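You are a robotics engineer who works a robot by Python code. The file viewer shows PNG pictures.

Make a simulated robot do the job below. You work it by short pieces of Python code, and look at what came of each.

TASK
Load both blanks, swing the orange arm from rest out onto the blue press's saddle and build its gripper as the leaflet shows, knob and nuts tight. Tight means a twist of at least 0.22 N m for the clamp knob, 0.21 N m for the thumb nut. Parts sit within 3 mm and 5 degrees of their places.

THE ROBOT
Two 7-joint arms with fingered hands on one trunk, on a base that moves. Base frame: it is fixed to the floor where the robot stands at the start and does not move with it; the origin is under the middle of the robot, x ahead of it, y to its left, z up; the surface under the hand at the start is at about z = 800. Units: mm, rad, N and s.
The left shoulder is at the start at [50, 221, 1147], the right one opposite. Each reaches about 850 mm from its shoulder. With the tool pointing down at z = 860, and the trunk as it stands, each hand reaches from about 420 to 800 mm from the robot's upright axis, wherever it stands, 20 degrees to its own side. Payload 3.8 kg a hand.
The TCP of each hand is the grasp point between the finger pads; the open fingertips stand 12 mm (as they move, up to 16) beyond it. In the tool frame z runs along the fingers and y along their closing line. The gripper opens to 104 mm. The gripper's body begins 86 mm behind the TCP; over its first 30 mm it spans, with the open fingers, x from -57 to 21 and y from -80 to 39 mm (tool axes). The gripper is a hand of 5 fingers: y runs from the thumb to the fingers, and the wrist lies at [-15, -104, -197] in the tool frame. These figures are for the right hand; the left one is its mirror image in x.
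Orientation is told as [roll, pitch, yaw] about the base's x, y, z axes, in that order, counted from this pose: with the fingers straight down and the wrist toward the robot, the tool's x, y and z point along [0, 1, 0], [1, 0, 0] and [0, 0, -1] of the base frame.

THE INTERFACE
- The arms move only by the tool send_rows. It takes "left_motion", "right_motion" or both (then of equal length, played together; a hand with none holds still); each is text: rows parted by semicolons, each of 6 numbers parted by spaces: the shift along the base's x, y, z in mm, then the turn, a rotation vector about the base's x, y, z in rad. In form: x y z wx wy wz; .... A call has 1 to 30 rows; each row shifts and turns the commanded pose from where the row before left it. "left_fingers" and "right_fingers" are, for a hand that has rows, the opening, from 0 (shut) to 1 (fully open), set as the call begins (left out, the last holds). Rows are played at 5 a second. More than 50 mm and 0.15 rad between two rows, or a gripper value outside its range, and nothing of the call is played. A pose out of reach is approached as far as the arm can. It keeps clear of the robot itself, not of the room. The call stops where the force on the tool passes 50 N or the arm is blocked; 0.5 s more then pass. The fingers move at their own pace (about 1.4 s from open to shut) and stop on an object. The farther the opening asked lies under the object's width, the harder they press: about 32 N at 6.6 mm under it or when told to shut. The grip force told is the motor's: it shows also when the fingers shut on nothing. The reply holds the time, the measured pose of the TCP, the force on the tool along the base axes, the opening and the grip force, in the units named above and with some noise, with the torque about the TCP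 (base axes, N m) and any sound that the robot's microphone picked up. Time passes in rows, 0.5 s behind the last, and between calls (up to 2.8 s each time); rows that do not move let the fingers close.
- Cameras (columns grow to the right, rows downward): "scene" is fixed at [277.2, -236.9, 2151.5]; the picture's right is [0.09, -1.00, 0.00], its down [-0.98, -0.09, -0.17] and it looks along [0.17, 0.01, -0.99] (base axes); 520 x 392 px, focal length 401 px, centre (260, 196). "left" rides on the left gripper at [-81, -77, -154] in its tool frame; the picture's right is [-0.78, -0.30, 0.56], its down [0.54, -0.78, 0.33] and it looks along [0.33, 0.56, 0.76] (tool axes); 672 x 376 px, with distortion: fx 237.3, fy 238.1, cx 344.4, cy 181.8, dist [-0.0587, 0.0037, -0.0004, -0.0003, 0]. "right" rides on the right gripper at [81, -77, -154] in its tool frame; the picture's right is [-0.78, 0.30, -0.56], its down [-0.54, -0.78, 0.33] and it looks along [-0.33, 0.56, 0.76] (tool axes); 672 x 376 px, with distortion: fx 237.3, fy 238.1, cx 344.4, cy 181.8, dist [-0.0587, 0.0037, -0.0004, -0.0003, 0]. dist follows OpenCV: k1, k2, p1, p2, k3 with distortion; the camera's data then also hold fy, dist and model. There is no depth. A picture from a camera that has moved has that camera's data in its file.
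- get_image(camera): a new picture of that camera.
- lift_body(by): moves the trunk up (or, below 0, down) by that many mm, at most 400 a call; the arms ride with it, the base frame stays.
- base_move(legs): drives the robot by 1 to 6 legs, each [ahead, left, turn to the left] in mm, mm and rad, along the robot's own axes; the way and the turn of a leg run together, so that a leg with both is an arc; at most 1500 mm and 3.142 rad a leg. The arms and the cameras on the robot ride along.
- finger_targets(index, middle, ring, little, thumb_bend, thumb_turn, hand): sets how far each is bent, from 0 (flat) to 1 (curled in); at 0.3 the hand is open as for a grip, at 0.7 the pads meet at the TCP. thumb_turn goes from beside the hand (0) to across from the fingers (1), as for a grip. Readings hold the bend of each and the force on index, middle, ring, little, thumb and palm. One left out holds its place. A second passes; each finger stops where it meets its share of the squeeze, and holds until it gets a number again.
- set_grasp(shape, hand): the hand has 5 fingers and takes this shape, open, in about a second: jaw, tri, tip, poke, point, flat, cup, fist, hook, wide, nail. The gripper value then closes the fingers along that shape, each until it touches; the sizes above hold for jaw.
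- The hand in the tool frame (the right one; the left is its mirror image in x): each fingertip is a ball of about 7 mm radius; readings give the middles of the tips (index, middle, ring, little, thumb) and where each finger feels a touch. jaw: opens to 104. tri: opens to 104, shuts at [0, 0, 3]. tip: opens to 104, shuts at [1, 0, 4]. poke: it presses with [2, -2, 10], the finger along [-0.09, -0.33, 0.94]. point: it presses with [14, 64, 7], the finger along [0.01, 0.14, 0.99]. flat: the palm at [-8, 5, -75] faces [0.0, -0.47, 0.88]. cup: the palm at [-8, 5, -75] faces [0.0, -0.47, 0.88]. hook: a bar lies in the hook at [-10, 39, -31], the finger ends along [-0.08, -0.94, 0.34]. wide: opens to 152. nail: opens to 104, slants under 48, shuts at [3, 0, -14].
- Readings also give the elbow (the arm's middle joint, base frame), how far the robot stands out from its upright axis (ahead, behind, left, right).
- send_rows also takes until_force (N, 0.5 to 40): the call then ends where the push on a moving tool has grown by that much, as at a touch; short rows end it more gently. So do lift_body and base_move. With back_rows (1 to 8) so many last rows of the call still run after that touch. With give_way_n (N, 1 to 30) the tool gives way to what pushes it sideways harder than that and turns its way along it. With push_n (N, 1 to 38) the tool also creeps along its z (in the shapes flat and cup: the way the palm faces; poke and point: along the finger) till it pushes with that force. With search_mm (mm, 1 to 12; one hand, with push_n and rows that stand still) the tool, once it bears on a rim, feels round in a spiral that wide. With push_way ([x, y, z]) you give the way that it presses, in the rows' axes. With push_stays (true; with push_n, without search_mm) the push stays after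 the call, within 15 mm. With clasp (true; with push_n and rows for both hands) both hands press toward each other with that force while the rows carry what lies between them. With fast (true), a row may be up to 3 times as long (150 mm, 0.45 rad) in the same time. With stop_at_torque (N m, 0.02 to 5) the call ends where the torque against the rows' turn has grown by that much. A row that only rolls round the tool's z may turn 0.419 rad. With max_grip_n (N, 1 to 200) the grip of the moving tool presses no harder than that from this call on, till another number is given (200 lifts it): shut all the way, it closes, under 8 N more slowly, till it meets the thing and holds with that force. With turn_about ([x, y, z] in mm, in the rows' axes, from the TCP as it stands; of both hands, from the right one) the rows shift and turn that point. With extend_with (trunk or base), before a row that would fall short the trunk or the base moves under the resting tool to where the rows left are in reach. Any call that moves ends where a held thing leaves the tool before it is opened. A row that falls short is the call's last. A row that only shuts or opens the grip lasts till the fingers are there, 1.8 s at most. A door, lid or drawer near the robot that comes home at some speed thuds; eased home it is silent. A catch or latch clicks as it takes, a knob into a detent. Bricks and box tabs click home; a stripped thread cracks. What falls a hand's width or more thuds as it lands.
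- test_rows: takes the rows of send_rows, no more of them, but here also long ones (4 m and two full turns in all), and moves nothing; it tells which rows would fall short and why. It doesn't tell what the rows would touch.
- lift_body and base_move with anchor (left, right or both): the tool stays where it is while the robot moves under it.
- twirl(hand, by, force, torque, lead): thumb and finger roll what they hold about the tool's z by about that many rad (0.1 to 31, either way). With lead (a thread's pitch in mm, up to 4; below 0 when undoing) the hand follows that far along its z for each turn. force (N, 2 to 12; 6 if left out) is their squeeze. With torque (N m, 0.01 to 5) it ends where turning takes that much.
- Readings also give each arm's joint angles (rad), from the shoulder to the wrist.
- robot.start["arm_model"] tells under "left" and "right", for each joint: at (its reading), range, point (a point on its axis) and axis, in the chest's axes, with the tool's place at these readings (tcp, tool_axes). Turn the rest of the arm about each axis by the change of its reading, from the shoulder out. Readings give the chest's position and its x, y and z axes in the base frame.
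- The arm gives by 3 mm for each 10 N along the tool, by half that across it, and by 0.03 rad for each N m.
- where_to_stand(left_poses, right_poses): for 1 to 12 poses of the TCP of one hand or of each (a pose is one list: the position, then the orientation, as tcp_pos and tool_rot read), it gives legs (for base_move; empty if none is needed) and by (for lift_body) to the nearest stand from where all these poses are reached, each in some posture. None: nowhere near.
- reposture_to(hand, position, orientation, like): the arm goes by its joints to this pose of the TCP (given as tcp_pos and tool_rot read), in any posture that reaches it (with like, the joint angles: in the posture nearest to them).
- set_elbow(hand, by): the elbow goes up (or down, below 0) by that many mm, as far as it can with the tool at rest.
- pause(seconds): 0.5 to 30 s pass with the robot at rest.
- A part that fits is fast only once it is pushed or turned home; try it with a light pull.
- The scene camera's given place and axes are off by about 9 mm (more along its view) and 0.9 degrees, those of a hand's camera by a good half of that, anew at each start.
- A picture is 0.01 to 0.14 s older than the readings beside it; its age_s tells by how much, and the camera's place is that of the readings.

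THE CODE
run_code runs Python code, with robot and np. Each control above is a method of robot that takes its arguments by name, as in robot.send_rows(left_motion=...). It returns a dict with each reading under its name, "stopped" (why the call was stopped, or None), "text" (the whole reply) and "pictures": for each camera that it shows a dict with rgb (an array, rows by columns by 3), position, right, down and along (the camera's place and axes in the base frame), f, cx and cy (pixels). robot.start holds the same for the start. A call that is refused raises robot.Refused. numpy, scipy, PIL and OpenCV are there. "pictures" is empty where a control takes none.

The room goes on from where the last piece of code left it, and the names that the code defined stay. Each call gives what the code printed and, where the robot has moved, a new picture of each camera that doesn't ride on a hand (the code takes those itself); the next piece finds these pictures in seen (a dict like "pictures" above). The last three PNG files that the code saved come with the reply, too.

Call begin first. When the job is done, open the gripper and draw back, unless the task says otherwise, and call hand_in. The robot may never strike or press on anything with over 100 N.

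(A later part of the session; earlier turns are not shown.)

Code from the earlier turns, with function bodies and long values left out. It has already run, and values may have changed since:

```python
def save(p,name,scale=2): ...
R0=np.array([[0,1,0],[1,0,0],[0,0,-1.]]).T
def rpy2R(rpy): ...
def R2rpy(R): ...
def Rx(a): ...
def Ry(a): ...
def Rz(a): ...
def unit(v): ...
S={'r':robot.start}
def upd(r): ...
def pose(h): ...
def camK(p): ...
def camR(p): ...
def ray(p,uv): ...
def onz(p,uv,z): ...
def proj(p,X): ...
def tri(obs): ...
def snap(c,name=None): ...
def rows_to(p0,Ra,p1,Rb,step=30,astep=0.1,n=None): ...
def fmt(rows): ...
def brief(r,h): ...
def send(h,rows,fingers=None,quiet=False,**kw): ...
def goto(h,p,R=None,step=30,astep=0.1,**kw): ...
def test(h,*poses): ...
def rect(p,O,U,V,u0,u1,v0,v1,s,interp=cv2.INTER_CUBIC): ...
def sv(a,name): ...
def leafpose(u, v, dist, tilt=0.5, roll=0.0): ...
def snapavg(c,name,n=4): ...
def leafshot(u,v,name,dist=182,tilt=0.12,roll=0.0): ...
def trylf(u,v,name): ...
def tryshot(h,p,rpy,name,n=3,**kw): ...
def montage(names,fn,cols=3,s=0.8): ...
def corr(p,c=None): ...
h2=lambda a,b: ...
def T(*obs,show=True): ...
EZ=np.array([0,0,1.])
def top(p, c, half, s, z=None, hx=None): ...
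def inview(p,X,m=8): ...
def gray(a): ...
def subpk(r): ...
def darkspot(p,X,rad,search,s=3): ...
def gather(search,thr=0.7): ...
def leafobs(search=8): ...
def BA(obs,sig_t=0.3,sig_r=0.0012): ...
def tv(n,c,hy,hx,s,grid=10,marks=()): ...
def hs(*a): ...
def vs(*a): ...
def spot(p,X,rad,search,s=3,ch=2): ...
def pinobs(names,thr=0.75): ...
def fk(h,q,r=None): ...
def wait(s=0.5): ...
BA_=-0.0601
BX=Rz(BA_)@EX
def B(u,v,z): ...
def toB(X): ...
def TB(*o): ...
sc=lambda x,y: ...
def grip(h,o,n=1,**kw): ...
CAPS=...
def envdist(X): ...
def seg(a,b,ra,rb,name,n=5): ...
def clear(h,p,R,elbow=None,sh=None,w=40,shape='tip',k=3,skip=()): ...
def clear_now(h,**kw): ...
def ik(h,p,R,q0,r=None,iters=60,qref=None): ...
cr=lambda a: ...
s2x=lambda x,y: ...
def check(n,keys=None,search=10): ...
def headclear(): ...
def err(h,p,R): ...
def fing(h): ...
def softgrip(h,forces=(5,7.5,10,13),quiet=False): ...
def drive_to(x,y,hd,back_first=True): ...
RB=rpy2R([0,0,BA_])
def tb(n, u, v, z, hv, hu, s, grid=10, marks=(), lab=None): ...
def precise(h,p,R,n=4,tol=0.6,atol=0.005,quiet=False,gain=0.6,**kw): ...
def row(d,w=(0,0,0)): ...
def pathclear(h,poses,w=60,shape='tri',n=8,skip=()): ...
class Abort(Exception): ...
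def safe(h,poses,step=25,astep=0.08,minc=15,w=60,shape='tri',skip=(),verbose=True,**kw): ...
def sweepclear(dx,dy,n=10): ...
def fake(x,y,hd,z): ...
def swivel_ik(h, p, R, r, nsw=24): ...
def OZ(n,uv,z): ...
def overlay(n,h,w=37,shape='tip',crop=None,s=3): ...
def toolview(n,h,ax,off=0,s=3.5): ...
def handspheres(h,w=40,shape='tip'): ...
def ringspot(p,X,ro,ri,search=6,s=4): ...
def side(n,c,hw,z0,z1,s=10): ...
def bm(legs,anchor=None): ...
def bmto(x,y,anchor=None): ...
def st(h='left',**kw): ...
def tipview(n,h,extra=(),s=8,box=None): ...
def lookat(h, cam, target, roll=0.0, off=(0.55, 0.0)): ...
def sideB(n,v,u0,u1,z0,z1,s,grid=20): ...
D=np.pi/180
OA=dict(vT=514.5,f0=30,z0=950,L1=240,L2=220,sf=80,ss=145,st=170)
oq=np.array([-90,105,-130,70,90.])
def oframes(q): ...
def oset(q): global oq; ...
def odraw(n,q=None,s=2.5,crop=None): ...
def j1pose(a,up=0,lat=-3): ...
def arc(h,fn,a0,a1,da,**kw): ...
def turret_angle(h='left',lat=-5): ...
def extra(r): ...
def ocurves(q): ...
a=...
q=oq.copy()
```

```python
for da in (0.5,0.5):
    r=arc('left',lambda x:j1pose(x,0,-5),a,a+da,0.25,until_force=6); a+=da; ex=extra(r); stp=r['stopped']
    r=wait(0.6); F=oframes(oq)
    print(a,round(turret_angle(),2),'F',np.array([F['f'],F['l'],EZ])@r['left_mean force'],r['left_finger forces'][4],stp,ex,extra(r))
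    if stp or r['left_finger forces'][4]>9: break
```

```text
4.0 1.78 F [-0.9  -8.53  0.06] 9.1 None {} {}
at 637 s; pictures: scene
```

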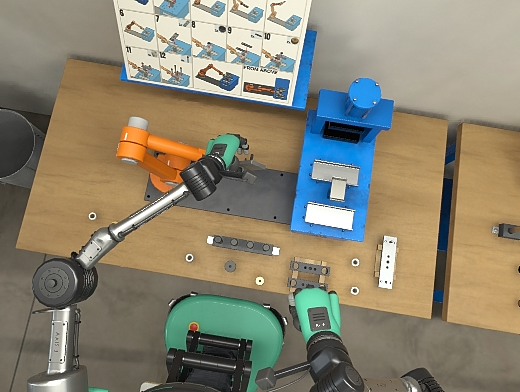

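```python
arc('left',lambda x:j1pose(x,0,-5),4,0.3,0.5); wait(); fing('left')
oset([0,*oq[1:]])
goto('left',*j1pose(0,60,-5),step=6,until_force=3,quiet=True)
safe('left',[(B(-200,470,1280),RB),(B(-190,600,1080),RB)],shape='tri',w=28); wait()
p=snapavg('left','L46'); sv(odraw('L46',s=2.3),'a.png')
def rollpose(rho,back=0,s=162):
    q=oq.copy(); q[4]=rho; F=oframes(q); y=F['n']; z=-F['d3']; R=np.array([np.cross(y,z),y,z]).T
    return F['wr']+F['d3']*(s+3.5+back)-F['n']*5,R
print(R2rpy(rollpose(90)[1]),R2rpy(rollpose(0)[1]))
test('right',rollpose(90,60),*[rollpose(x) for x in (90,60,30,0,-8)])
```

```text
left w 28.2 g 0.0 ff [0.0, 0.0, 0.0, 0.1, 0.0, 0.0] tips [[-8.6, 21.1, 4.1], [8.3, 21.5, 3.7], [0.1, -22.5, 2.7]] F [0.14, 0.42, 0.1] M [-0.02, 0.04, 0.0]
left [ 336.1   32.  1278.3] elbow [81.4, 326.3, 1373.3] [(148, 'o_el', 'finger'), (157, 'o_up', 'finger')]
left [ 352.5  160.6 1081.9] elbow [-16.7, 375.3, 1317.1] [(101, 'o_el', 'finger'), (106, 'o_up', 'finger')]
[ 0.79 -0.   -0.06] [ 0.   -0.79  1.51]
right hand would fall short: row 5, 6 (row 5: the arm is stretched; short by 2.0 mm and 0.157 rad; the last pose is in reach with the trunk moved by -250.0 mm; with extend_with the robot looks for a place from which the rows are in reach)
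right fingertips at the last pose, as now bent (base frame): [[513.0, -267.0, 1238.0], [529.0, -267.0, 1237.0], [544.0, -273.0, 1241.0], [556.0, -275.0, 1245.0], [500.0, -224.0, 1225.0]]
at 649 s; pictures: scene, a.png
```

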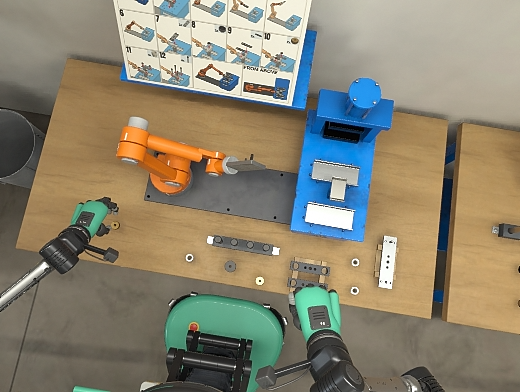

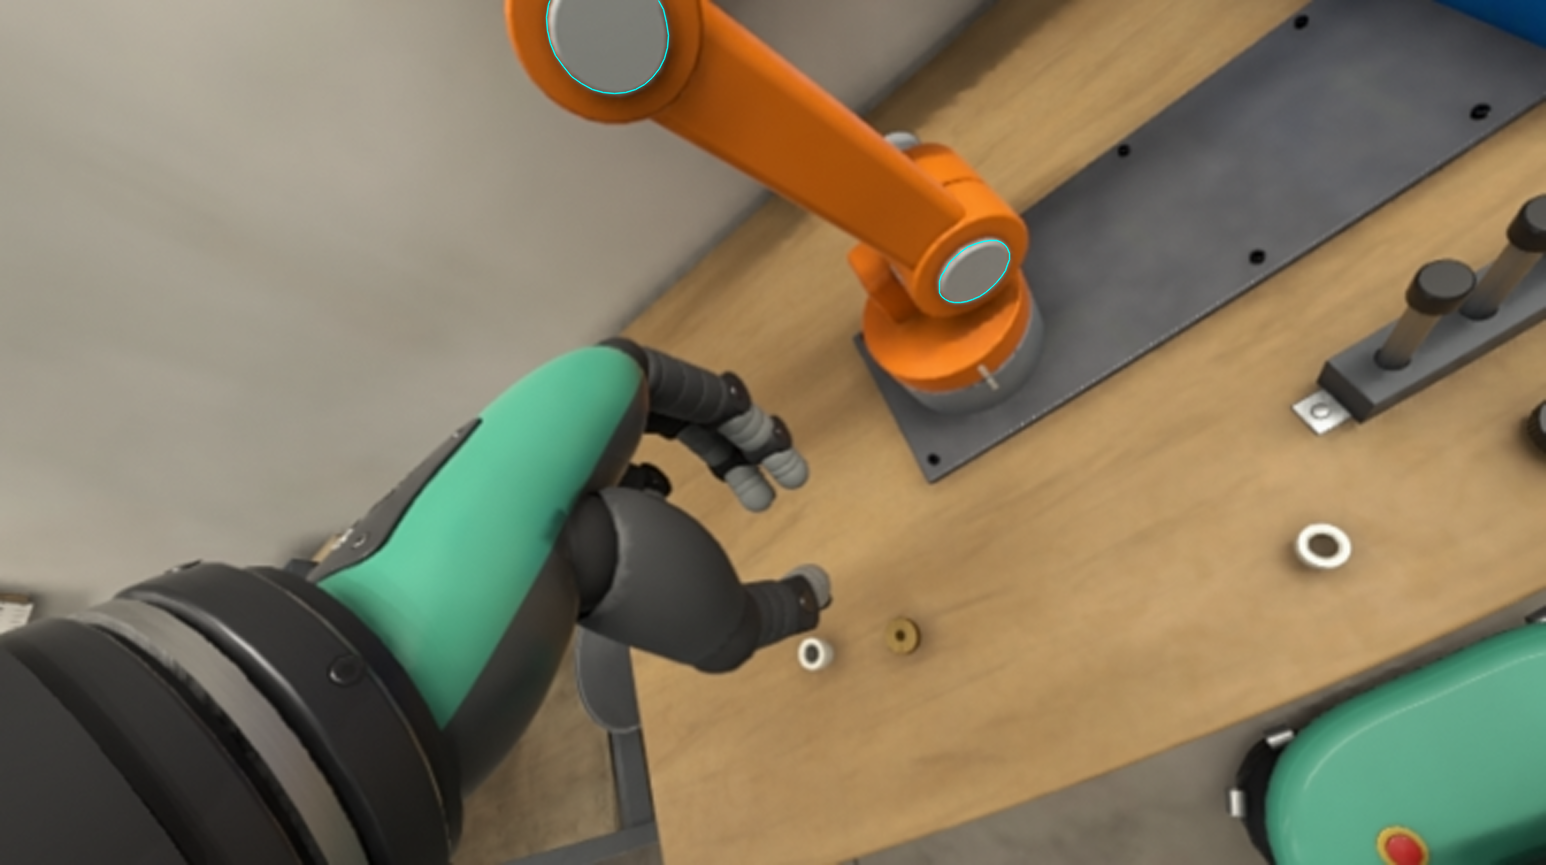

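```python
safe('left',[(B(-300,620,1200),RB)],shape='tri',w=28)
print(sweepclear(70,-130))
drive_to(-40,-260,-0.06); st(); st('right')
upd(robot.set_grasp(shape='tri',hand='right')); grip('right',0.27)
test('right',rollpose(90,60),*[rollpose(x) for x in (90,60,30,0,-8)])
print(clear('right',*rollpose(90),w=28,shape='tri',k=6),clear('right',*rollpose(0),w=28,shape='tri',k=6,skip=[k for k in CAPS if 'pl' in k or 'stud' in k]))
safe('right',[rollpose(90,150),rollpose(90,40)],shape='tri',w=28); wait()
p=snapavg('right','R41'); sv(odraw('R41',s=2.3),'a.png')
```

```text
left [ 244.1  186.7 1199.1] elbow [-126.3, 383.2, 1319.1] [(208, 'o_el', 'finger'), (216, 'o_up', 'finger')]
{'left': (116, 'o_el', 'finger'), 'right': (303, 'o_pl1', 'finger')}
base [-40.0, -256.0, -0.054] stop None
left [-218.7   496.26 1200.  ] elbowB [-599.81  666.38 1315.6 ] q [1.721, 1.857, -1.389, 2.449, 1.422, -1.265, 0.625] [(126, 'o_el', 'finger'), (135, 'o_up', 'finger'), (179, 'o_fore', 'finger')] chest z 1320.9
right [-224.55  -34.15 1339.8 ] elbowB [-371.26 -299.84 1305.  ] q [1.332, 1.009, -0.442, 2.295, 1.532, -1.957, 0.829] [(313, 'saddle', 'finger'), (330, 'o_pl3', 'finger'), (333, 'o_pl2', 'finger')] chest z 1320.9
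every row is in reach
right fingertips at the last pose, as now bent (base frame): [[510.0, -206.0, 1213.0], [527.0, -205.0, 1215.0], [543.0, -267.0, 1239.0], [554.0, -271.0, 1244.0], [523.0, -237.0, 1184.0]]
[(14, 'o_pl1', 'finger'), (14, 'o_pl2', 'finger'), (16, 'o_pl0', 'finger'), (16, 'o_pl3', 'finger'), (18, 'o_stud', 'finger'), (80, 'o_fl', 'finger')] [(78, 'o_fl', 'finger'), (84, 'o_link', 'finger'), (100, 'shelf', 'knuckle'), (101, 'cyl', 'wrist'), (128, 'leaf1', 'palm'), (141, 'o_wr', 'finger')]
right [ 507.8 -326.7 1310.8] elbow [194.8, -644.5, 1247.5] [(136, 'shelf', 'finger'), (142, 'cyl', 'knuckle')]
right [ 513.4 -246.6 1235. ] elbow [206.1, -606.8, 1213.2] [(41, 'o_pl1', 'finger'), (41, 'o_pl2', 'finger')]
at 662 s; pictures: scene, a.png
```

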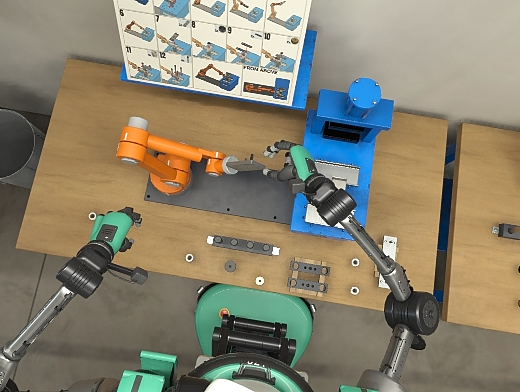

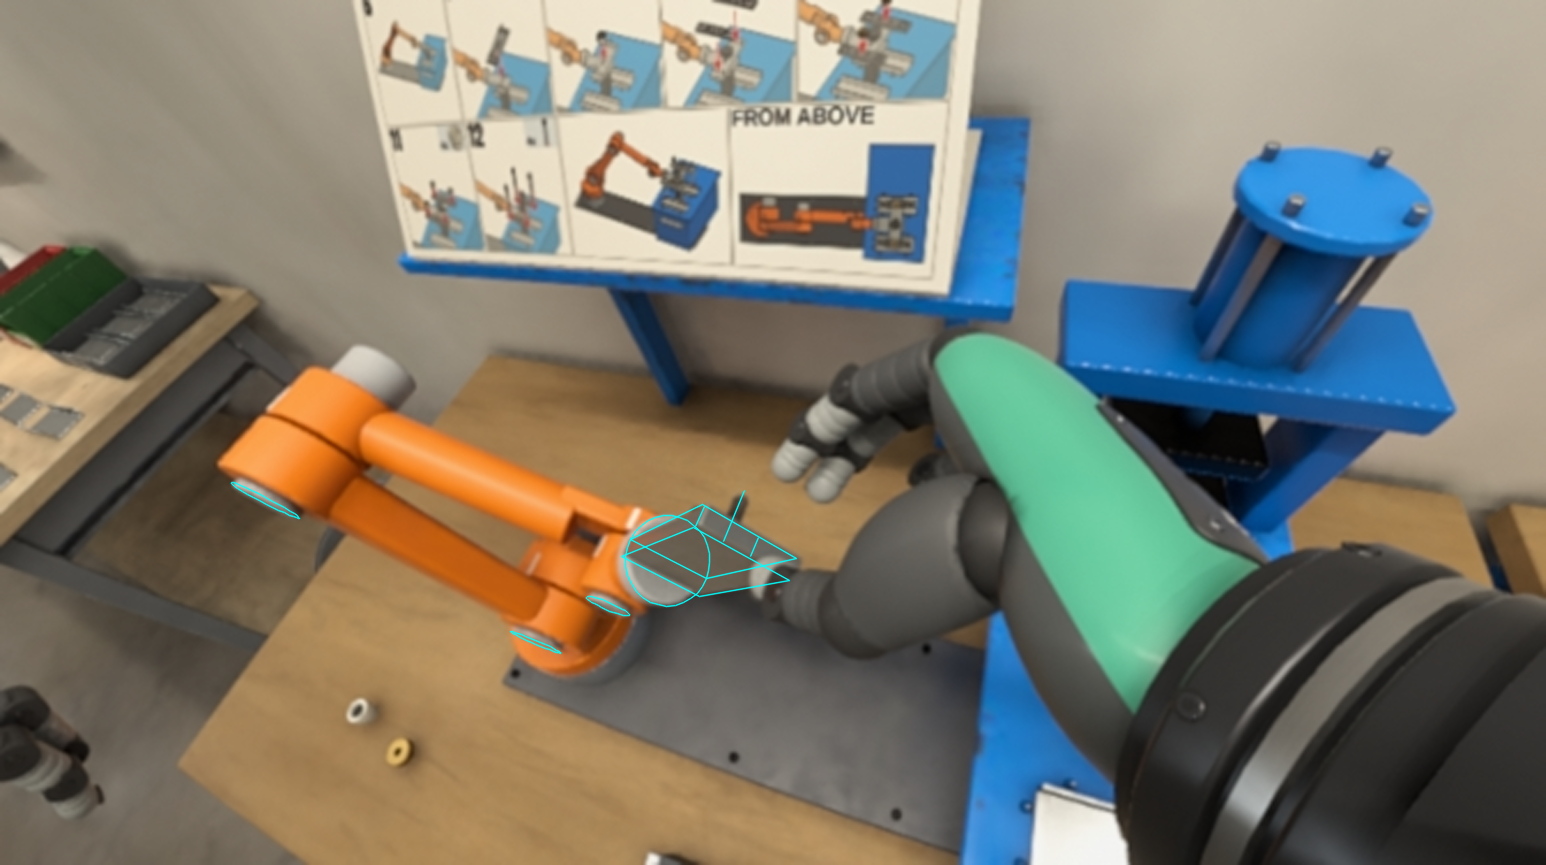

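```python
precise('right',*rollpose(90,0,161),step=4,until_force=3,n=2)
grip('right',0.17); softgrip('right',(5,9,13))
def rollstep(a0,a1,**kw):
    r=arc('right',lambda x:rollpose(x,0,161),a0,a1,2,**kw); s=r['stopped']; ex=extra(r); r=wait(0.6); F=oframes(oq)
    print(a1,'M about link',round(float(np.dot(r['right_moment'],F['d3'])),3),'F(d3,l,n3)',np.array([F['d3'],F['l'],F['n3']])@r['right_mean force'],r['right_finger forces'],r['right_width'],[t for t in r['right_touch'] if t] if 'right_touch' in r else None,s,ex)
    return r
for a0 in (90,86,82): rollstep(a0,a0-4)
q=oq.copy(); q[4]=78
p=snapavg('right','R42'); sv(odraw('R42',q,s=5,crop=(250,130,450,330)),'a.png')
```

```text
right at [ 515.5 -219.1 1205. ] bench [  -5.01  229.81 1205.  ] err [0.08 1.09 0.17] [-2.89 -4.84 -2.09] F [-0.31, 0.35, 0.12]
right w 0.9 g 12.9 ff [8.5, 5.4, 0.0, 0.1, 13.2, 0.0] tips [[10.4, 7.7, 5.0], [-8.2, 7.6, 3.7], [0.0, -12.2, 3.1]] F [0.36, -1.52, 0.13] M [-0.04, 0.02, -0.04] right_touch=[[10.4, 3.4, 4.8], [-7.9, 3.3, 4.6], None, None, [-0.2, -7.1, 3.3]]
86 M about link -0.062 F(d3,l,n3) [ 0.11  0.98 -0.37] [9.8, 4.9, 0.0, 0.0, 13.6, 0.0] 1.5 [[9.7, 4.1, 4.9], [-7.8, 2.7, 2.8], [0.8, -6.7, 3.3]] None {}
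82 M about link -0.084 F(d3,l,n3) [ 0.33  1.78 -0.4 ] [11.4, 3.4, 0.0, 0.1, 13.1, 0.1] 1.5 [[10.1, 5.4, 5.2], [-7.5, 1.9, 3.3], [0.7, -7.3, 3.3]] None {}
78 M about link -0.133 F(d3,l,n3) [ 0.04  1.48 -0.52] [11.8, 2.9, 0.0, 0.0, 13.6, 0.1] 2.3 [[9.0, 4.9, 5.0], [-6.9, 1.8, 3.1], [1.1, -6.0, 3.7]] None {}
at 676 s; pictures: scene, a.png
```

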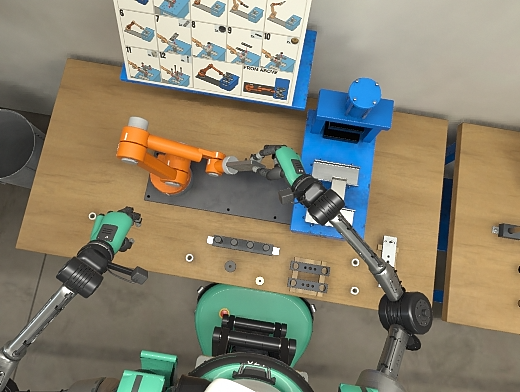

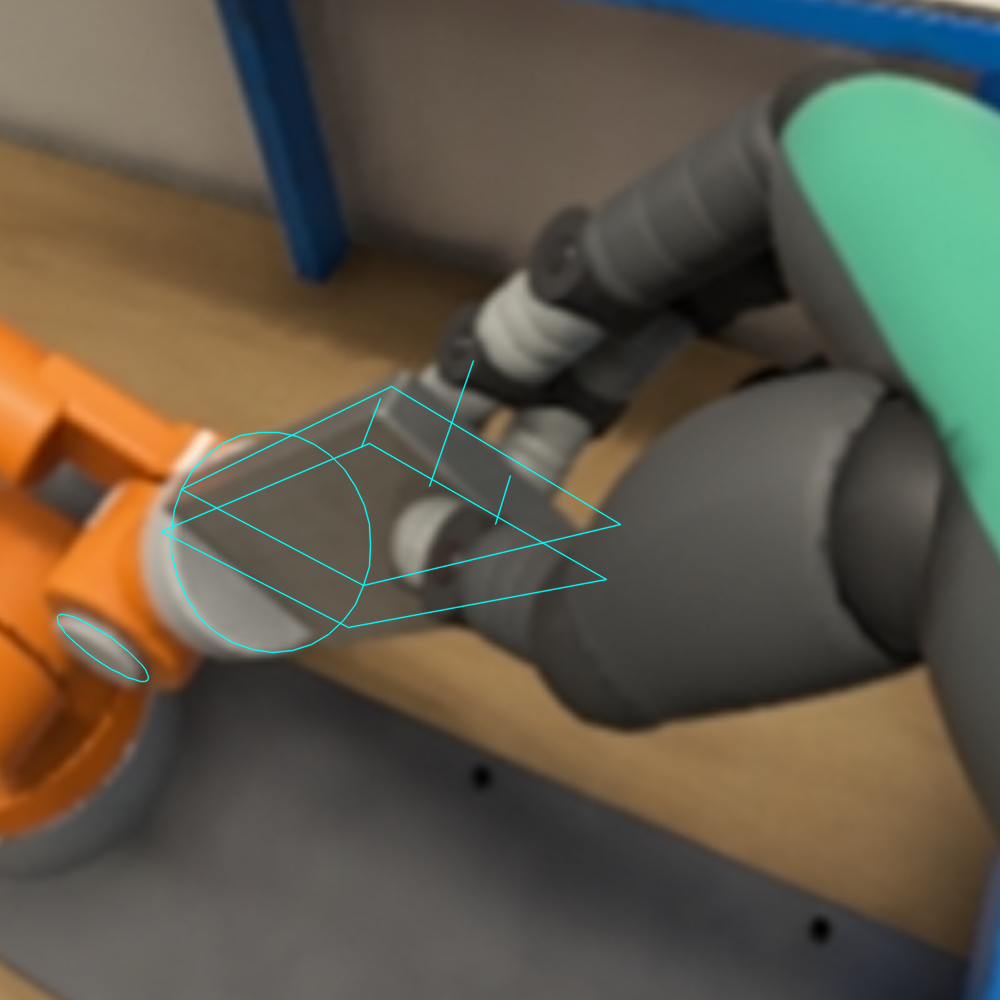

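```python
softgrip('right',(17,22))
a0=78
for i in range(4):
    r=rollstep(a0,a0-4); a0-=4
    if abs(np.dot(r['right_moment'],oframes(oq)['d3']))>0.4: break
q=oq.copy(); q[4]=90; q2=oq.copy(); q2[4]=80
p=snapavg('right','R43'); sv(hs(odraw('R43',q,s=4,crop=(250,130,450,330)),odraw('R43',q2,s=4,crop=(250,130,450,330))),'a.png')
```

```text
right w 0.0 g 22.0 ff [20.7, 4.6, 0.1, 0.1, 24.3, 0.1] tips [[10.7, 8.8, 5.2], [-9.4, 6.0, 2.5], [3.3, -10.6, 2.5]] F [1.09, -1.55, -0.35] M [-0.03, 0.14, -0.22] right_touch=[[11.5, 4.5, 4.9], [-8.1, 1.6, 3.0], None, None, [2.5, -6.8, 3.1]]
74 M about link -0.219 F(d3,l,n3) [ 0.78  0.69 -1.02] [19.5, 5.0, 0.0, 0.1, 23.7, 0.0] 0.2 [[9.3, 5.5, 4.5], [-7.6, 1.5, 2.9], [0.8, -6.5, 3.4]] None {}
70 M about link -0.263 F(d3,l,n3) [-0.11  1.15 -0.19] [20.3, 4.3, 0.1, 0.0, 23.9, 0.0] 0.4 [[9.0, 6.3, 6.4], [-6.9, 1.0, 4.6], [0.1, -7.2, 2.8]] None {}
66 M about link -0.27 F(d3,l,n3) [-1.52  0.98  1.22] [20.6, 4.3, 0.0, 0.1, 24.2, 0.1] 0.4 [[9.5, 5.9, 5.8], [-8.3, 2.1, 4.0], [-0.9, -6.8, 3.5]] None {}
62 M about link -0.277 F(d3,l,n3) [-0.74 -1.06  1.81] [19.7, 4.2, 0.0, 0.0, 24.4, 0.0] 0.5 [[9.0, 5.9, 6.3], [-8.6, 1.8, 3.6], [-0.1, -7.5, 3.0]] None {}
at 684 s; pictures: scene, a.png
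```

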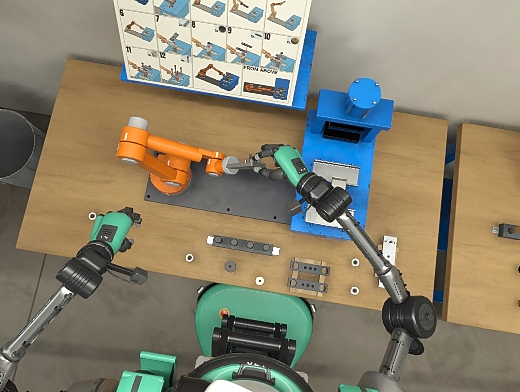

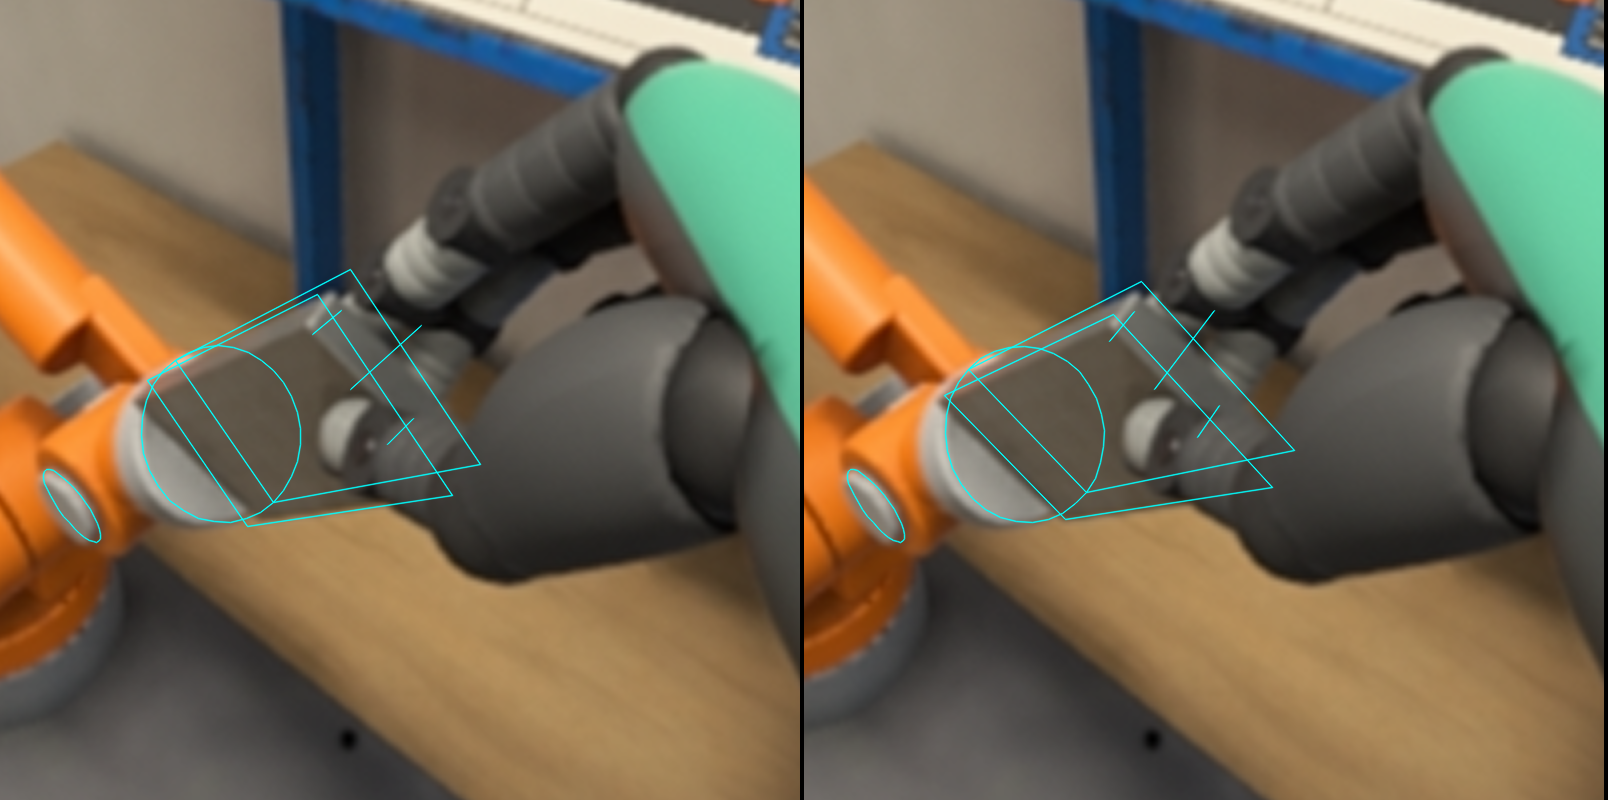

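```python
test('right',*[rollpose(x,0,161) for x in (45,20,0,-12,-24)])
while a0>-6:
    r=rollstep(a0,a0-10); a0-=10
    M=abs(np.dot(r['right_moment'],oframes(oq)['d3']))
    if M>0.38 or M<0.15 or np.linalg.norm(r['right_mean force'])>5: break
print(a0); st('right')
q=oq.copy(); q[4]=a0+15
p=snapavg('right','R44'); sv(odraw('R44',q,s=4,crop=(200,100,480,330)),'a.png')
```

```text
every row is in reach
right fingertips at the last pose, as now bent (base frame): [[513.0, -213.0, 1201.0], [530.0, -213.0, 1205.0], [546.0, -265.0, 1251.0], [558.0, -266.0, 1257.0], [527.0, -227.0, 1191.0]]
52 M about link -0.327 F(d3,l,n3) [-0.67 -3.85  0.99] [18.5, 3.8, 0.0, 0.1, 25.1, 0.1] 0.0 [[9.2, 5.8, 5.3], [-6.8, 2.3, 4.4], [-1.5, -7.1, 3.0]] None {}
42 M about link -0.286 F(d3,l,n3) [-0.57 -4.04  1.33] [18.5, 3.9, 0.0, 0.1, 24.7, 0.0] 0.0 [[9.0, 6.4, 5.7], [-6.7, 1.6, 4.0], [-1.4, -6.4, 2.5]] None {}
32 M about link -0.298 F(d3,l,n3) [-0.1  -3.59  1.52] [18.1, 4.5, 0.0, 0.0, 24.1, 0.0] 0.0 [[8.5, 6.3, 7.1], [-6.8, 2.1, 4.0], [-1.4, -7.6, 2.8]] None {}
22 M about link -0.277 F(d3,l,n3) [-0.36 -5.63  0.55] [17.3, 3.3, 0.0, 0.0, 24.2, 0.0] 0.0 [[9.0, 5.6, 5.2], [-6.7, 2.3, 3.2], [-1.5, -7.0, 2.8]] None {}
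22
right [  -4.57  229.14 1201.6 ] elbowB [-302.14 -143.31 1173.3 ] q [0.949, 0.349, -0.707, 1.358, 1.819, -0.897, -0.649] [(2, 'o_pl0', 'finger'), (13, 'o_pl1', 'finger'), (13, 'o_pl3', 'thumb')] chest z 1321.4
at 691 s; pictures: scene, a.png
```

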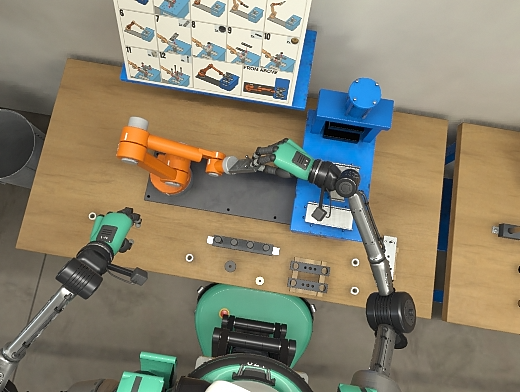

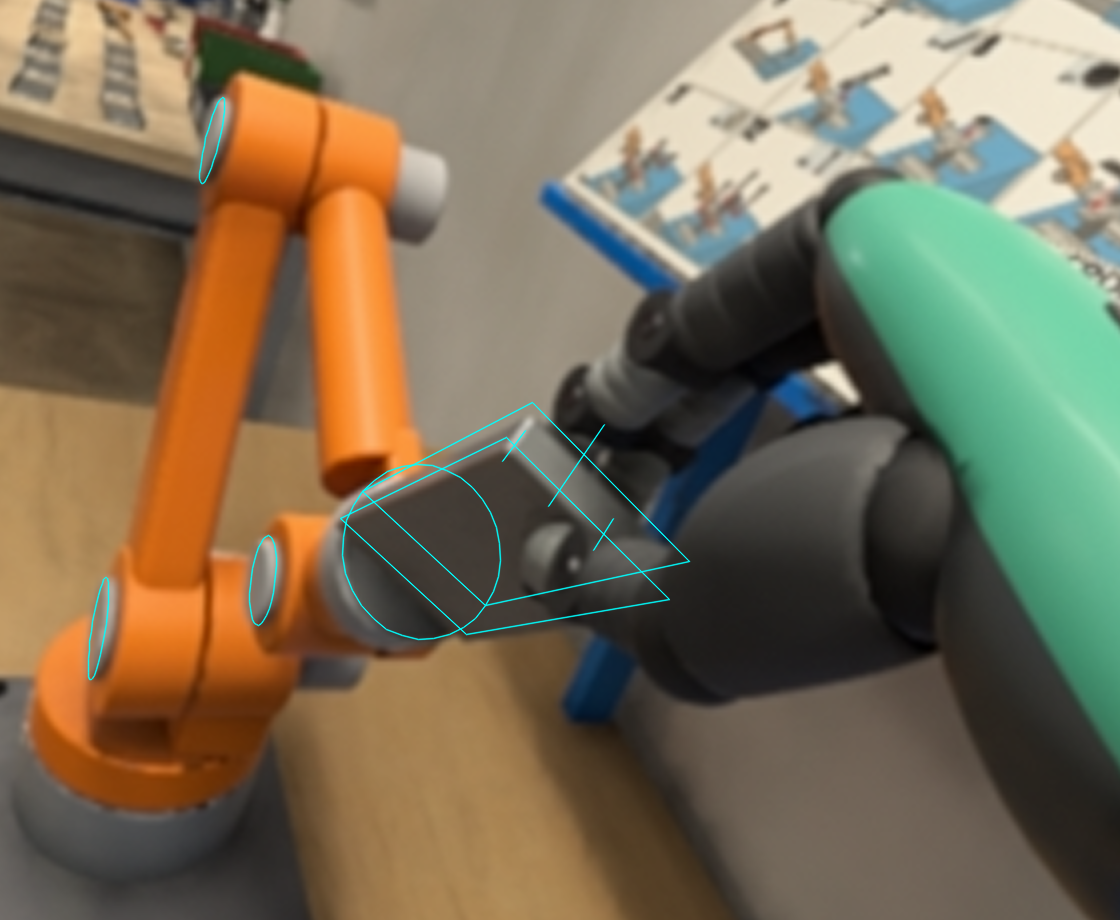

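```python
send('right',[row(-BX*1.2)],quiet=True)
for da in (10,10,8,5,4,3,3,3,3):
    r=rollstep(a0,a0-da); a0-=da
    M=abs(np.dot(r['right_moment'],oframes(oq)['d3']))
    Fl=np.dot(r['right_mean force'],BX)
    if abs(Fl)>3: send('right',[row(BX*np.sign(Fl)*0.8)],quiet=True)
    if M>0.38 or M<0.15: break
print(a0); st('right')
q=oq.copy(); q[4]=0
p=snapavg('right','R45'); sv(odraw('R45',q,s=4,crop=(200,100,480,330)),'a.png')
```

```text
12 M about link -0.299 F(d3,l,n3) [ 0.2  -5.45 -0.41] [17.3, 3.2, 0.1, 0.0, 24.2, 0.1] 0.3 [[8.9, 6.0, 5.6], [-7.1, 1.1, 4.6], [-0.9, -6.9, 2.9]] None {}
2 M about link -0.284 F(d3,l,n3) [ 0.6  -4.95 -0.61] [17.7, 3.2, 0.0, 0.1, 24.4, 0.1] 0.2 [[9.3, 6.2, 5.1], [-7.6, 0.7, 4.1], [-0.3, -6.3, 2.9]] None {}
-6 M about link -0.293 F(d3,l,n3) [ 0.25 -3.51  0.01] [18.5, 3.3, 0.1, 0.1, 22.8, 0.0] 0.2 [[9.5, 6.3, 6.1], [-6.9, 1.1, 4.8], [-0.8, -6.9, 2.9]] None {}
-11 M about link -0.307 F(d3,l,n3) [ 0.67 -2.54 -0.5 ] [17.6, 2.7, 0.0, 0.0, 23.9, 0.1] 0.1 [[9.1, 6.4, 4.4], [-6.9, 0.4, 4.5], [-0.6, -7.3, 3.3]] None {}
-15 M about link -0.312 F(d3,l,n3) [ 0.89 -2.54 -0.53] [18.1, 2.8, 0.1, 0.0, 23.8, 0.0] 0.1 [[8.6, 5.5, 4.8], [-6.9, 0.7, 4.2], [-1.5, -7.8, 2.6]] None {}
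-18 M about link -0.298 F(d3,l,n3) [ 0.41 -3.34 -0.41] [19.0, 2.4, 0.1, 0.0, 24.1, 0.0] 0.1 [[9.3, 5.9, 5.9], [-6.6, 1.2, 4.2], [-1.1, -7.9, 2.9]] None {}
-21 M about link -0.362 F(d3,l,n3) [ 0.53 -2.62 -0.39] [20.2, 2.0, 0.0, 0.0, 25.1, 0.0] 0.2 [[9.2, 6.0, 5.9], [-7.6, 0.3, 4.2], [-0.5, -8.3, 3.3]] None {}
-24 M about link -0.277 F(d3,l,n3) [ 1.08 -2.89 -0.97] [18.0, 2.8, 0.0, 0.1, 23.9, 0.0] 0.5 [[8.3, 6.8, 4.7], [-6.2, -0.8, 3.4], [-1.2, -7.7, 3.2]] None {}
-27 M about link -0.357 F(d3,l,n3) [0.12 1.73 2.51] [19.5, 5.4, 0.0, 0.1, 24.8, 0.0] 1.0 [[13.1, 8.4, 5.7], [-8.1, -2.3, 0.4], [1.0, -8.9, 4.1]] None {}
-27
right [  -1.32  228.33 1202.3 ] elbowB [-255.65  -61.87 1245.2 ] q [1.229, 0.061, -0.616, 0.663, 1.99, -1.552, -1.684] [(7, 'o_pl0', 'finger'), (11, 'o_pl3', 'thumb'), (15, 'o_pl1', 'knuckle')] chest z 1321.1
at 706 s; pictures: scene, a.png
```

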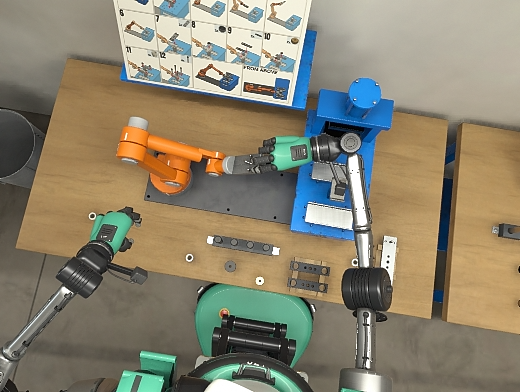

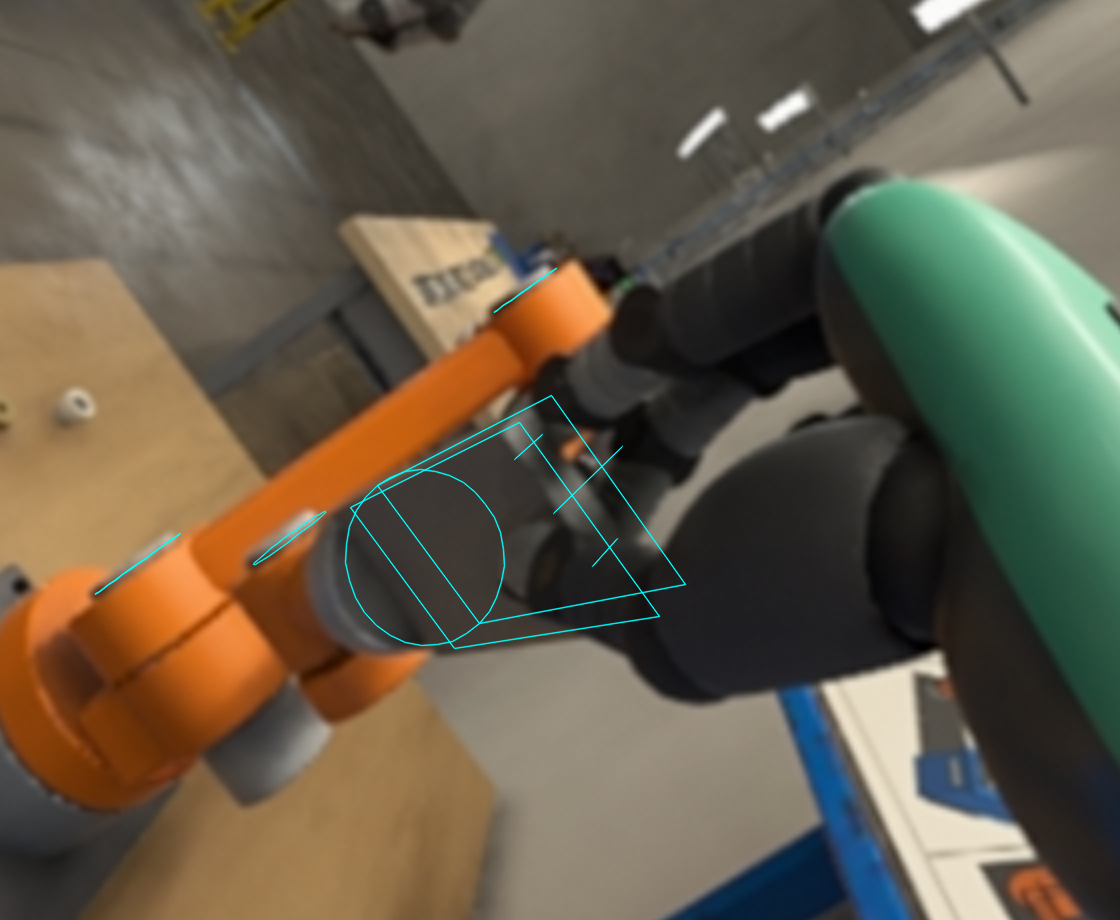

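```python
arc('right',lambda x:rollpose(x,0,161),a0,-4,2); wait(); fing('right')
grip('right',0.27,n=2); wait(); fing('right')
oset([0,105,-130,70,0])
p0,R_=pose('right'); F=oframes(oq)
goto('right',p0+F['d3']*50,R_,step=5,until_force=3,quiet=True); wait()
p=snapavg('right','R46'); a=odraw('R46',s=4,crop=(130,100,400,330))
safe('right',[rollpose(30,110),rollpose(70,140)],shape='tri',w=28); wait()
p=snapavg('right','R47'); sv(hs(a,odraw('R47',s=4,crop=(130,100,400,330))),'a.png')
```

```text
right w 0.7 g 21.9 ff [13.8, 8.1, 0.0, 0.0, 21.8, 0.1] tips [[8.5, 5.2, 5.4], [-9.8, 6.0, 2.8], [-4.5, -13.3, 3.6]] F [-1.68, 1.56, -0.05] M [0.02, 0.08, -0.09] right_touch=[[8.9, 2.0, 5.5], [-9.9, 0.5, 3.4], None, None, [-4.4, -9.0, 2.3]]
right w 28.9 g 0.0 ff [0.0, 0.0, 0.0, 0.0, 0.0, 0.1] tips [[9.2, 20.9, 3.9], [-9.4, 21.1, 4.0], [0.3, -22.6, 2.5]] F [-0.19, -0.13, 0.42] M [-0.01, 0.0, 0.01]
right [ 514.5 -299.7 1281.6] elbow [191.2, -625.6, 1207.2] [(106, 'o_pl3', 'finger'), (107, 'o_pl2', 'finger')]
right [ 509.4 -318.8 1301.7] elbow [179.9, -670.7, 1254.3] [(130, 'cyl', 'knuckle'), (132, 'shelf', 'finger')]
at 720 s; pictures: scene
```

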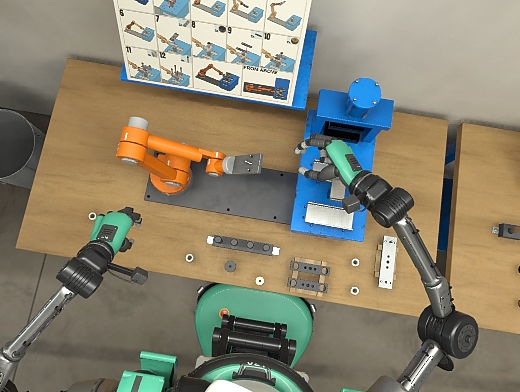

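```python
sv(hs(odraw('R46',s=3.5,crop=(130,100,400,330)),odraw('R47',s=3.5,crop=(130,100,400,330))),'c1.png')
pp,R_=lookat('left',B(-230,330,1330),B(0,290,1130),0.0); print(toB(pp),R2rpy(R_))
safe('left',[(pp,R_)],shape='tri',w=28); wait()
p=snapavg('left','L47'); sv(odraw('L47',s=4,crop=(340,40,672,330)),'c2.png')
```

```text
[ -92.53  404.88 1221.82] [-0.12 -0.48  0.03]
left [ 436.5  -39.1 1219.1] elbow [45.7, 247.6, 1323.4] [(96, 'o_el', 'knuckle'), (104, 'o_up', 'knuckle')]
at 723 s; pictures: scene, c1.png, c2.png
```

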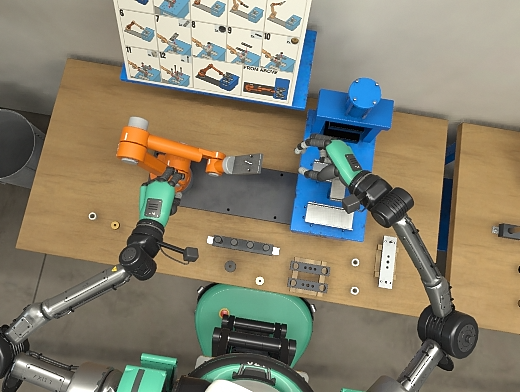

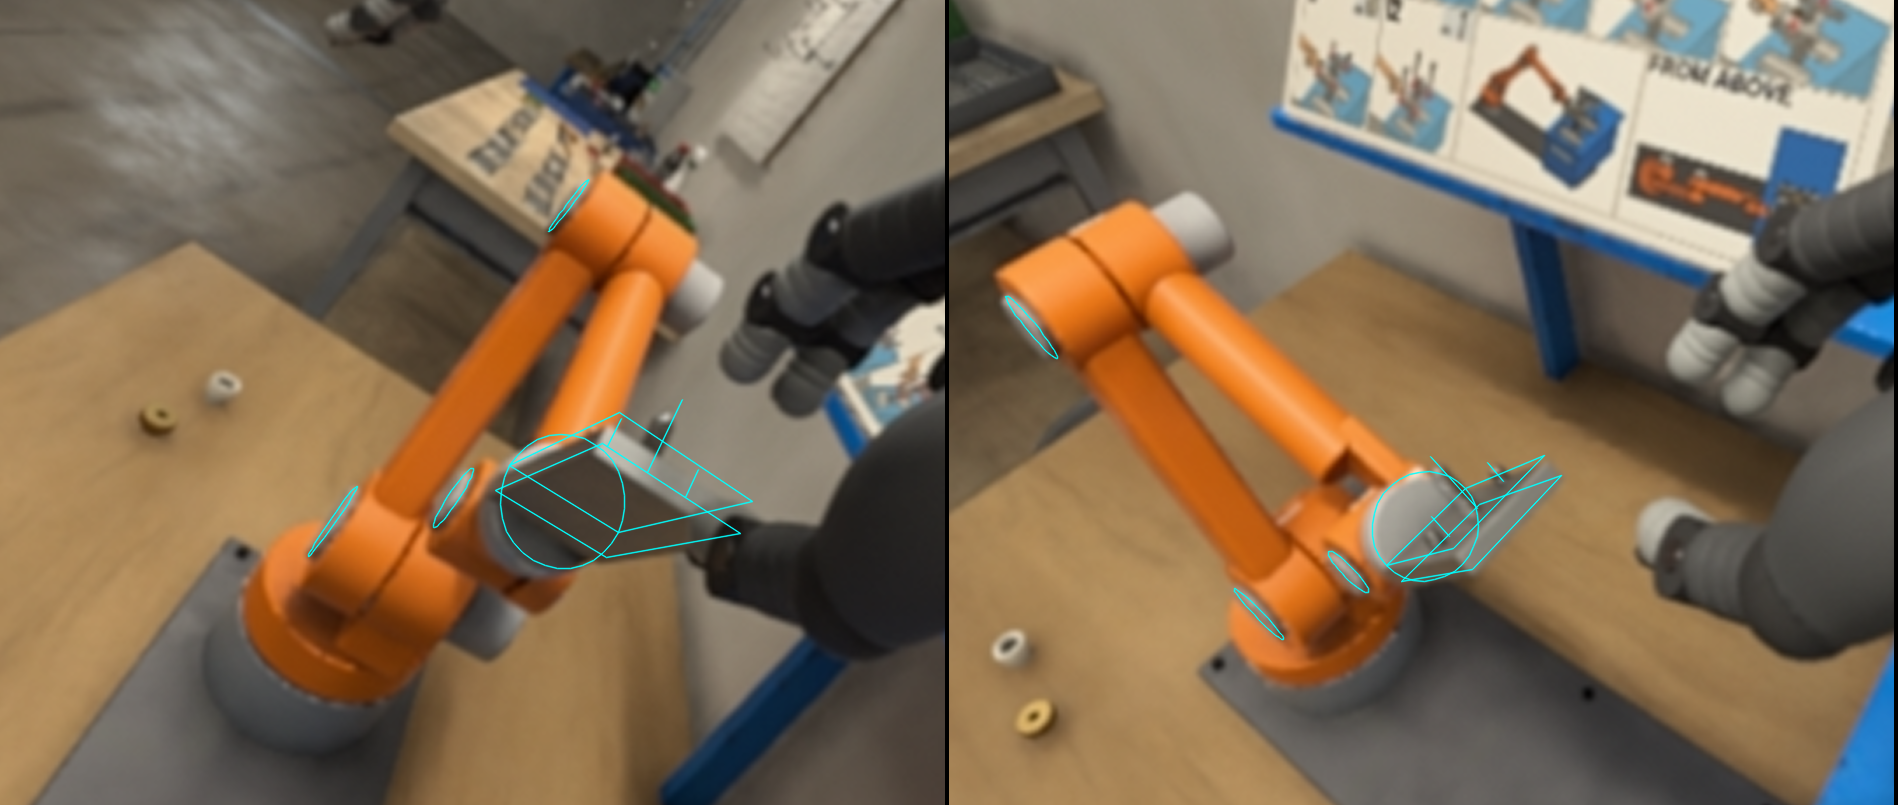

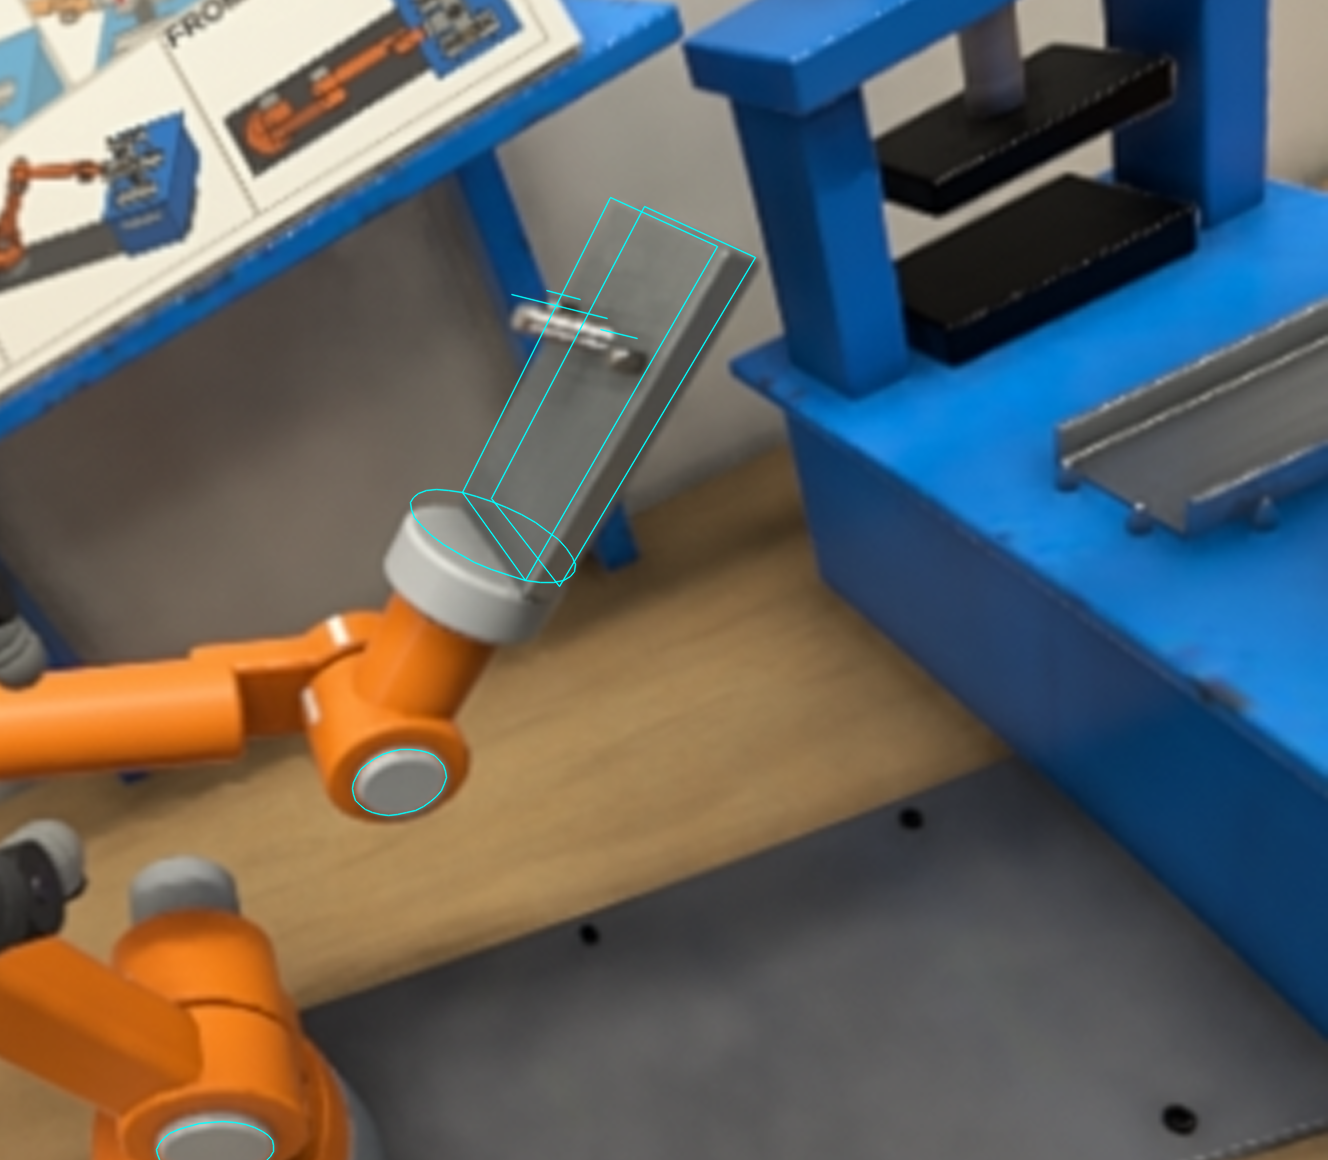

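```python
OA.update(sf=76,ss=140,st=170)
def ocurves(q):
    F=oframes(q); ks=np.linspace(0,2*np.pi,33); l=F['l']; out=[]
    circ=lambda c,a,b,r:[c+r*(a*np.cos(k)+b*np.sin(k)) for k in ks]
    out+=[circ(F['sh']-l*45,F['f'],EZ,24),circ(F['el']-l*44,F['f'],EZ,20.5),circ(F['wr']-l*22,F['f'],EZ,14.5),circ(F['wr']+F['d3']*OA['sf'],F['w'],F['n'],24)]
    for z in(-10,-2): out.append([F['wr']+F['d3']*s+F['w']*x+F['n']*z for s,x in((76,-24),(OA['st'],-24),(OA['st'],24),(76,24),(76,-24))])
    out.append([F['wr']+F['d3']*OA['ss']+F['n']*z for z in (-2,25)])
    for x in(-16,16): out.append([F['wr']+F['d3']*OA['ss']+F['w']*x+F['n']*z for z in (-2,8)])
    return out
r=upd(robot.set_grasp(shape='poke',hand='right')); wait(); print(S['r']['right_fingertips'])
tipR=np.array(S['r']['right_fingertips'][0])
def pitchpose(q4,gap=0):
    q=oq.copy(); q[3]=q4; F=oframes(q); el=q[1]+q[2]+q[3]
    R=Rz(BA_)@Rx((25-el)*D)@R0
    c=F['wr']+F['d3']*159+F['n3']*(5.3+gap)
    return c-R@tipR,R
test('right',pitchpose(70,40),*[pitchpose(x) for x in (70,50,35,22,15)])
print(clear('right',*pitchpose(70),w=0,k=5))
safe('right',[pitchpose(70,70),pitchpose(70,12)],shape='tip',w=0,minc=8)
r=goto('right',*pitchpose(70,-3),step=1,until_force=1.5); wait(); fing('right')
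F=oframes(oq); t,R_=pose('right'); c=t+R_@np.array(S['r']['right_fingertips'][0])-F['wr']; print('ball s,n,l',c@F['d3'],c@F['n3'],c@F['l'])
p=snapavg('left','L48'); sv(odraw('L48',s=3,crop=(340,20,672,330)),'c2.png')
```

```text
[[1.7, 0.7, 3.1], [-8.4, -3.3, -46.8], [-25.0, -6.9, -54.8], [-37.1, -8.9, -61.4], [5.7, -2.7, -40.4]]
every row is in reach
right fingertips at the last pose, as now bent (base frame): [[518.0, -259.0, 1069.0], [512.0, -296.0, 1103.0], [507.0, -314.0, 1101.0], [504.0, -327.0, 1099.0], [513.0, -280.0, 1107.0]]
[(1, 'o_pl3', 'finger'), (6, 'o_pl2', 'finger'), (7, 'o_pl0', 'thumb'), (10, 'o_pl1', 'thumb'), (16, 'o_stud', 'finger')]
right [ 522.6 -161.4 1259.2] elbow [222.1, -353.5, 1392.0] [(52, 'o_stud', 'finger'), (72, 'o_pl3', 'finger')]
right [ 519.3 -202.1 1218.4] elbow [246.1, -419.7, 1379.7] [(15, 'o_pl3', 'finger'), (15, 'o_stud', 'finger')]
t=733.7 right pos [522.3, -209.8, 1208.6] rot [-0.349, 0.001, -0.054] F [1.2, 0.6, -1.2] M [-0.01, 0.01, -0.03] w 0.3 g 0.0 stop: stopped in row 15 (right hand): the force on the tool changed by as much as was asked; the commanded pose now lies on the row's line, as far along as the tool got right joints allow a turn about the tool's z of=[0.524, -1.396] stopped in row 15 (right hand)=the force on the tool changed by as much as was asked; the commanded pose now lies on the row's line, as far along as the tool got
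right w 0.3 g 0.1 ff [0.0, 0.0, 0.1, 0.0, 0.1, 0.0] tips [[1.5, 0.3, 2.3]] F [-0.33, -0.02, 0.13] M [0.0, 0.0, 0.0]
ball s,n,l 158.9417329272132 7.3404206595409 1.5161060550768235
at 734 s; pictures: scene, c2.png
```

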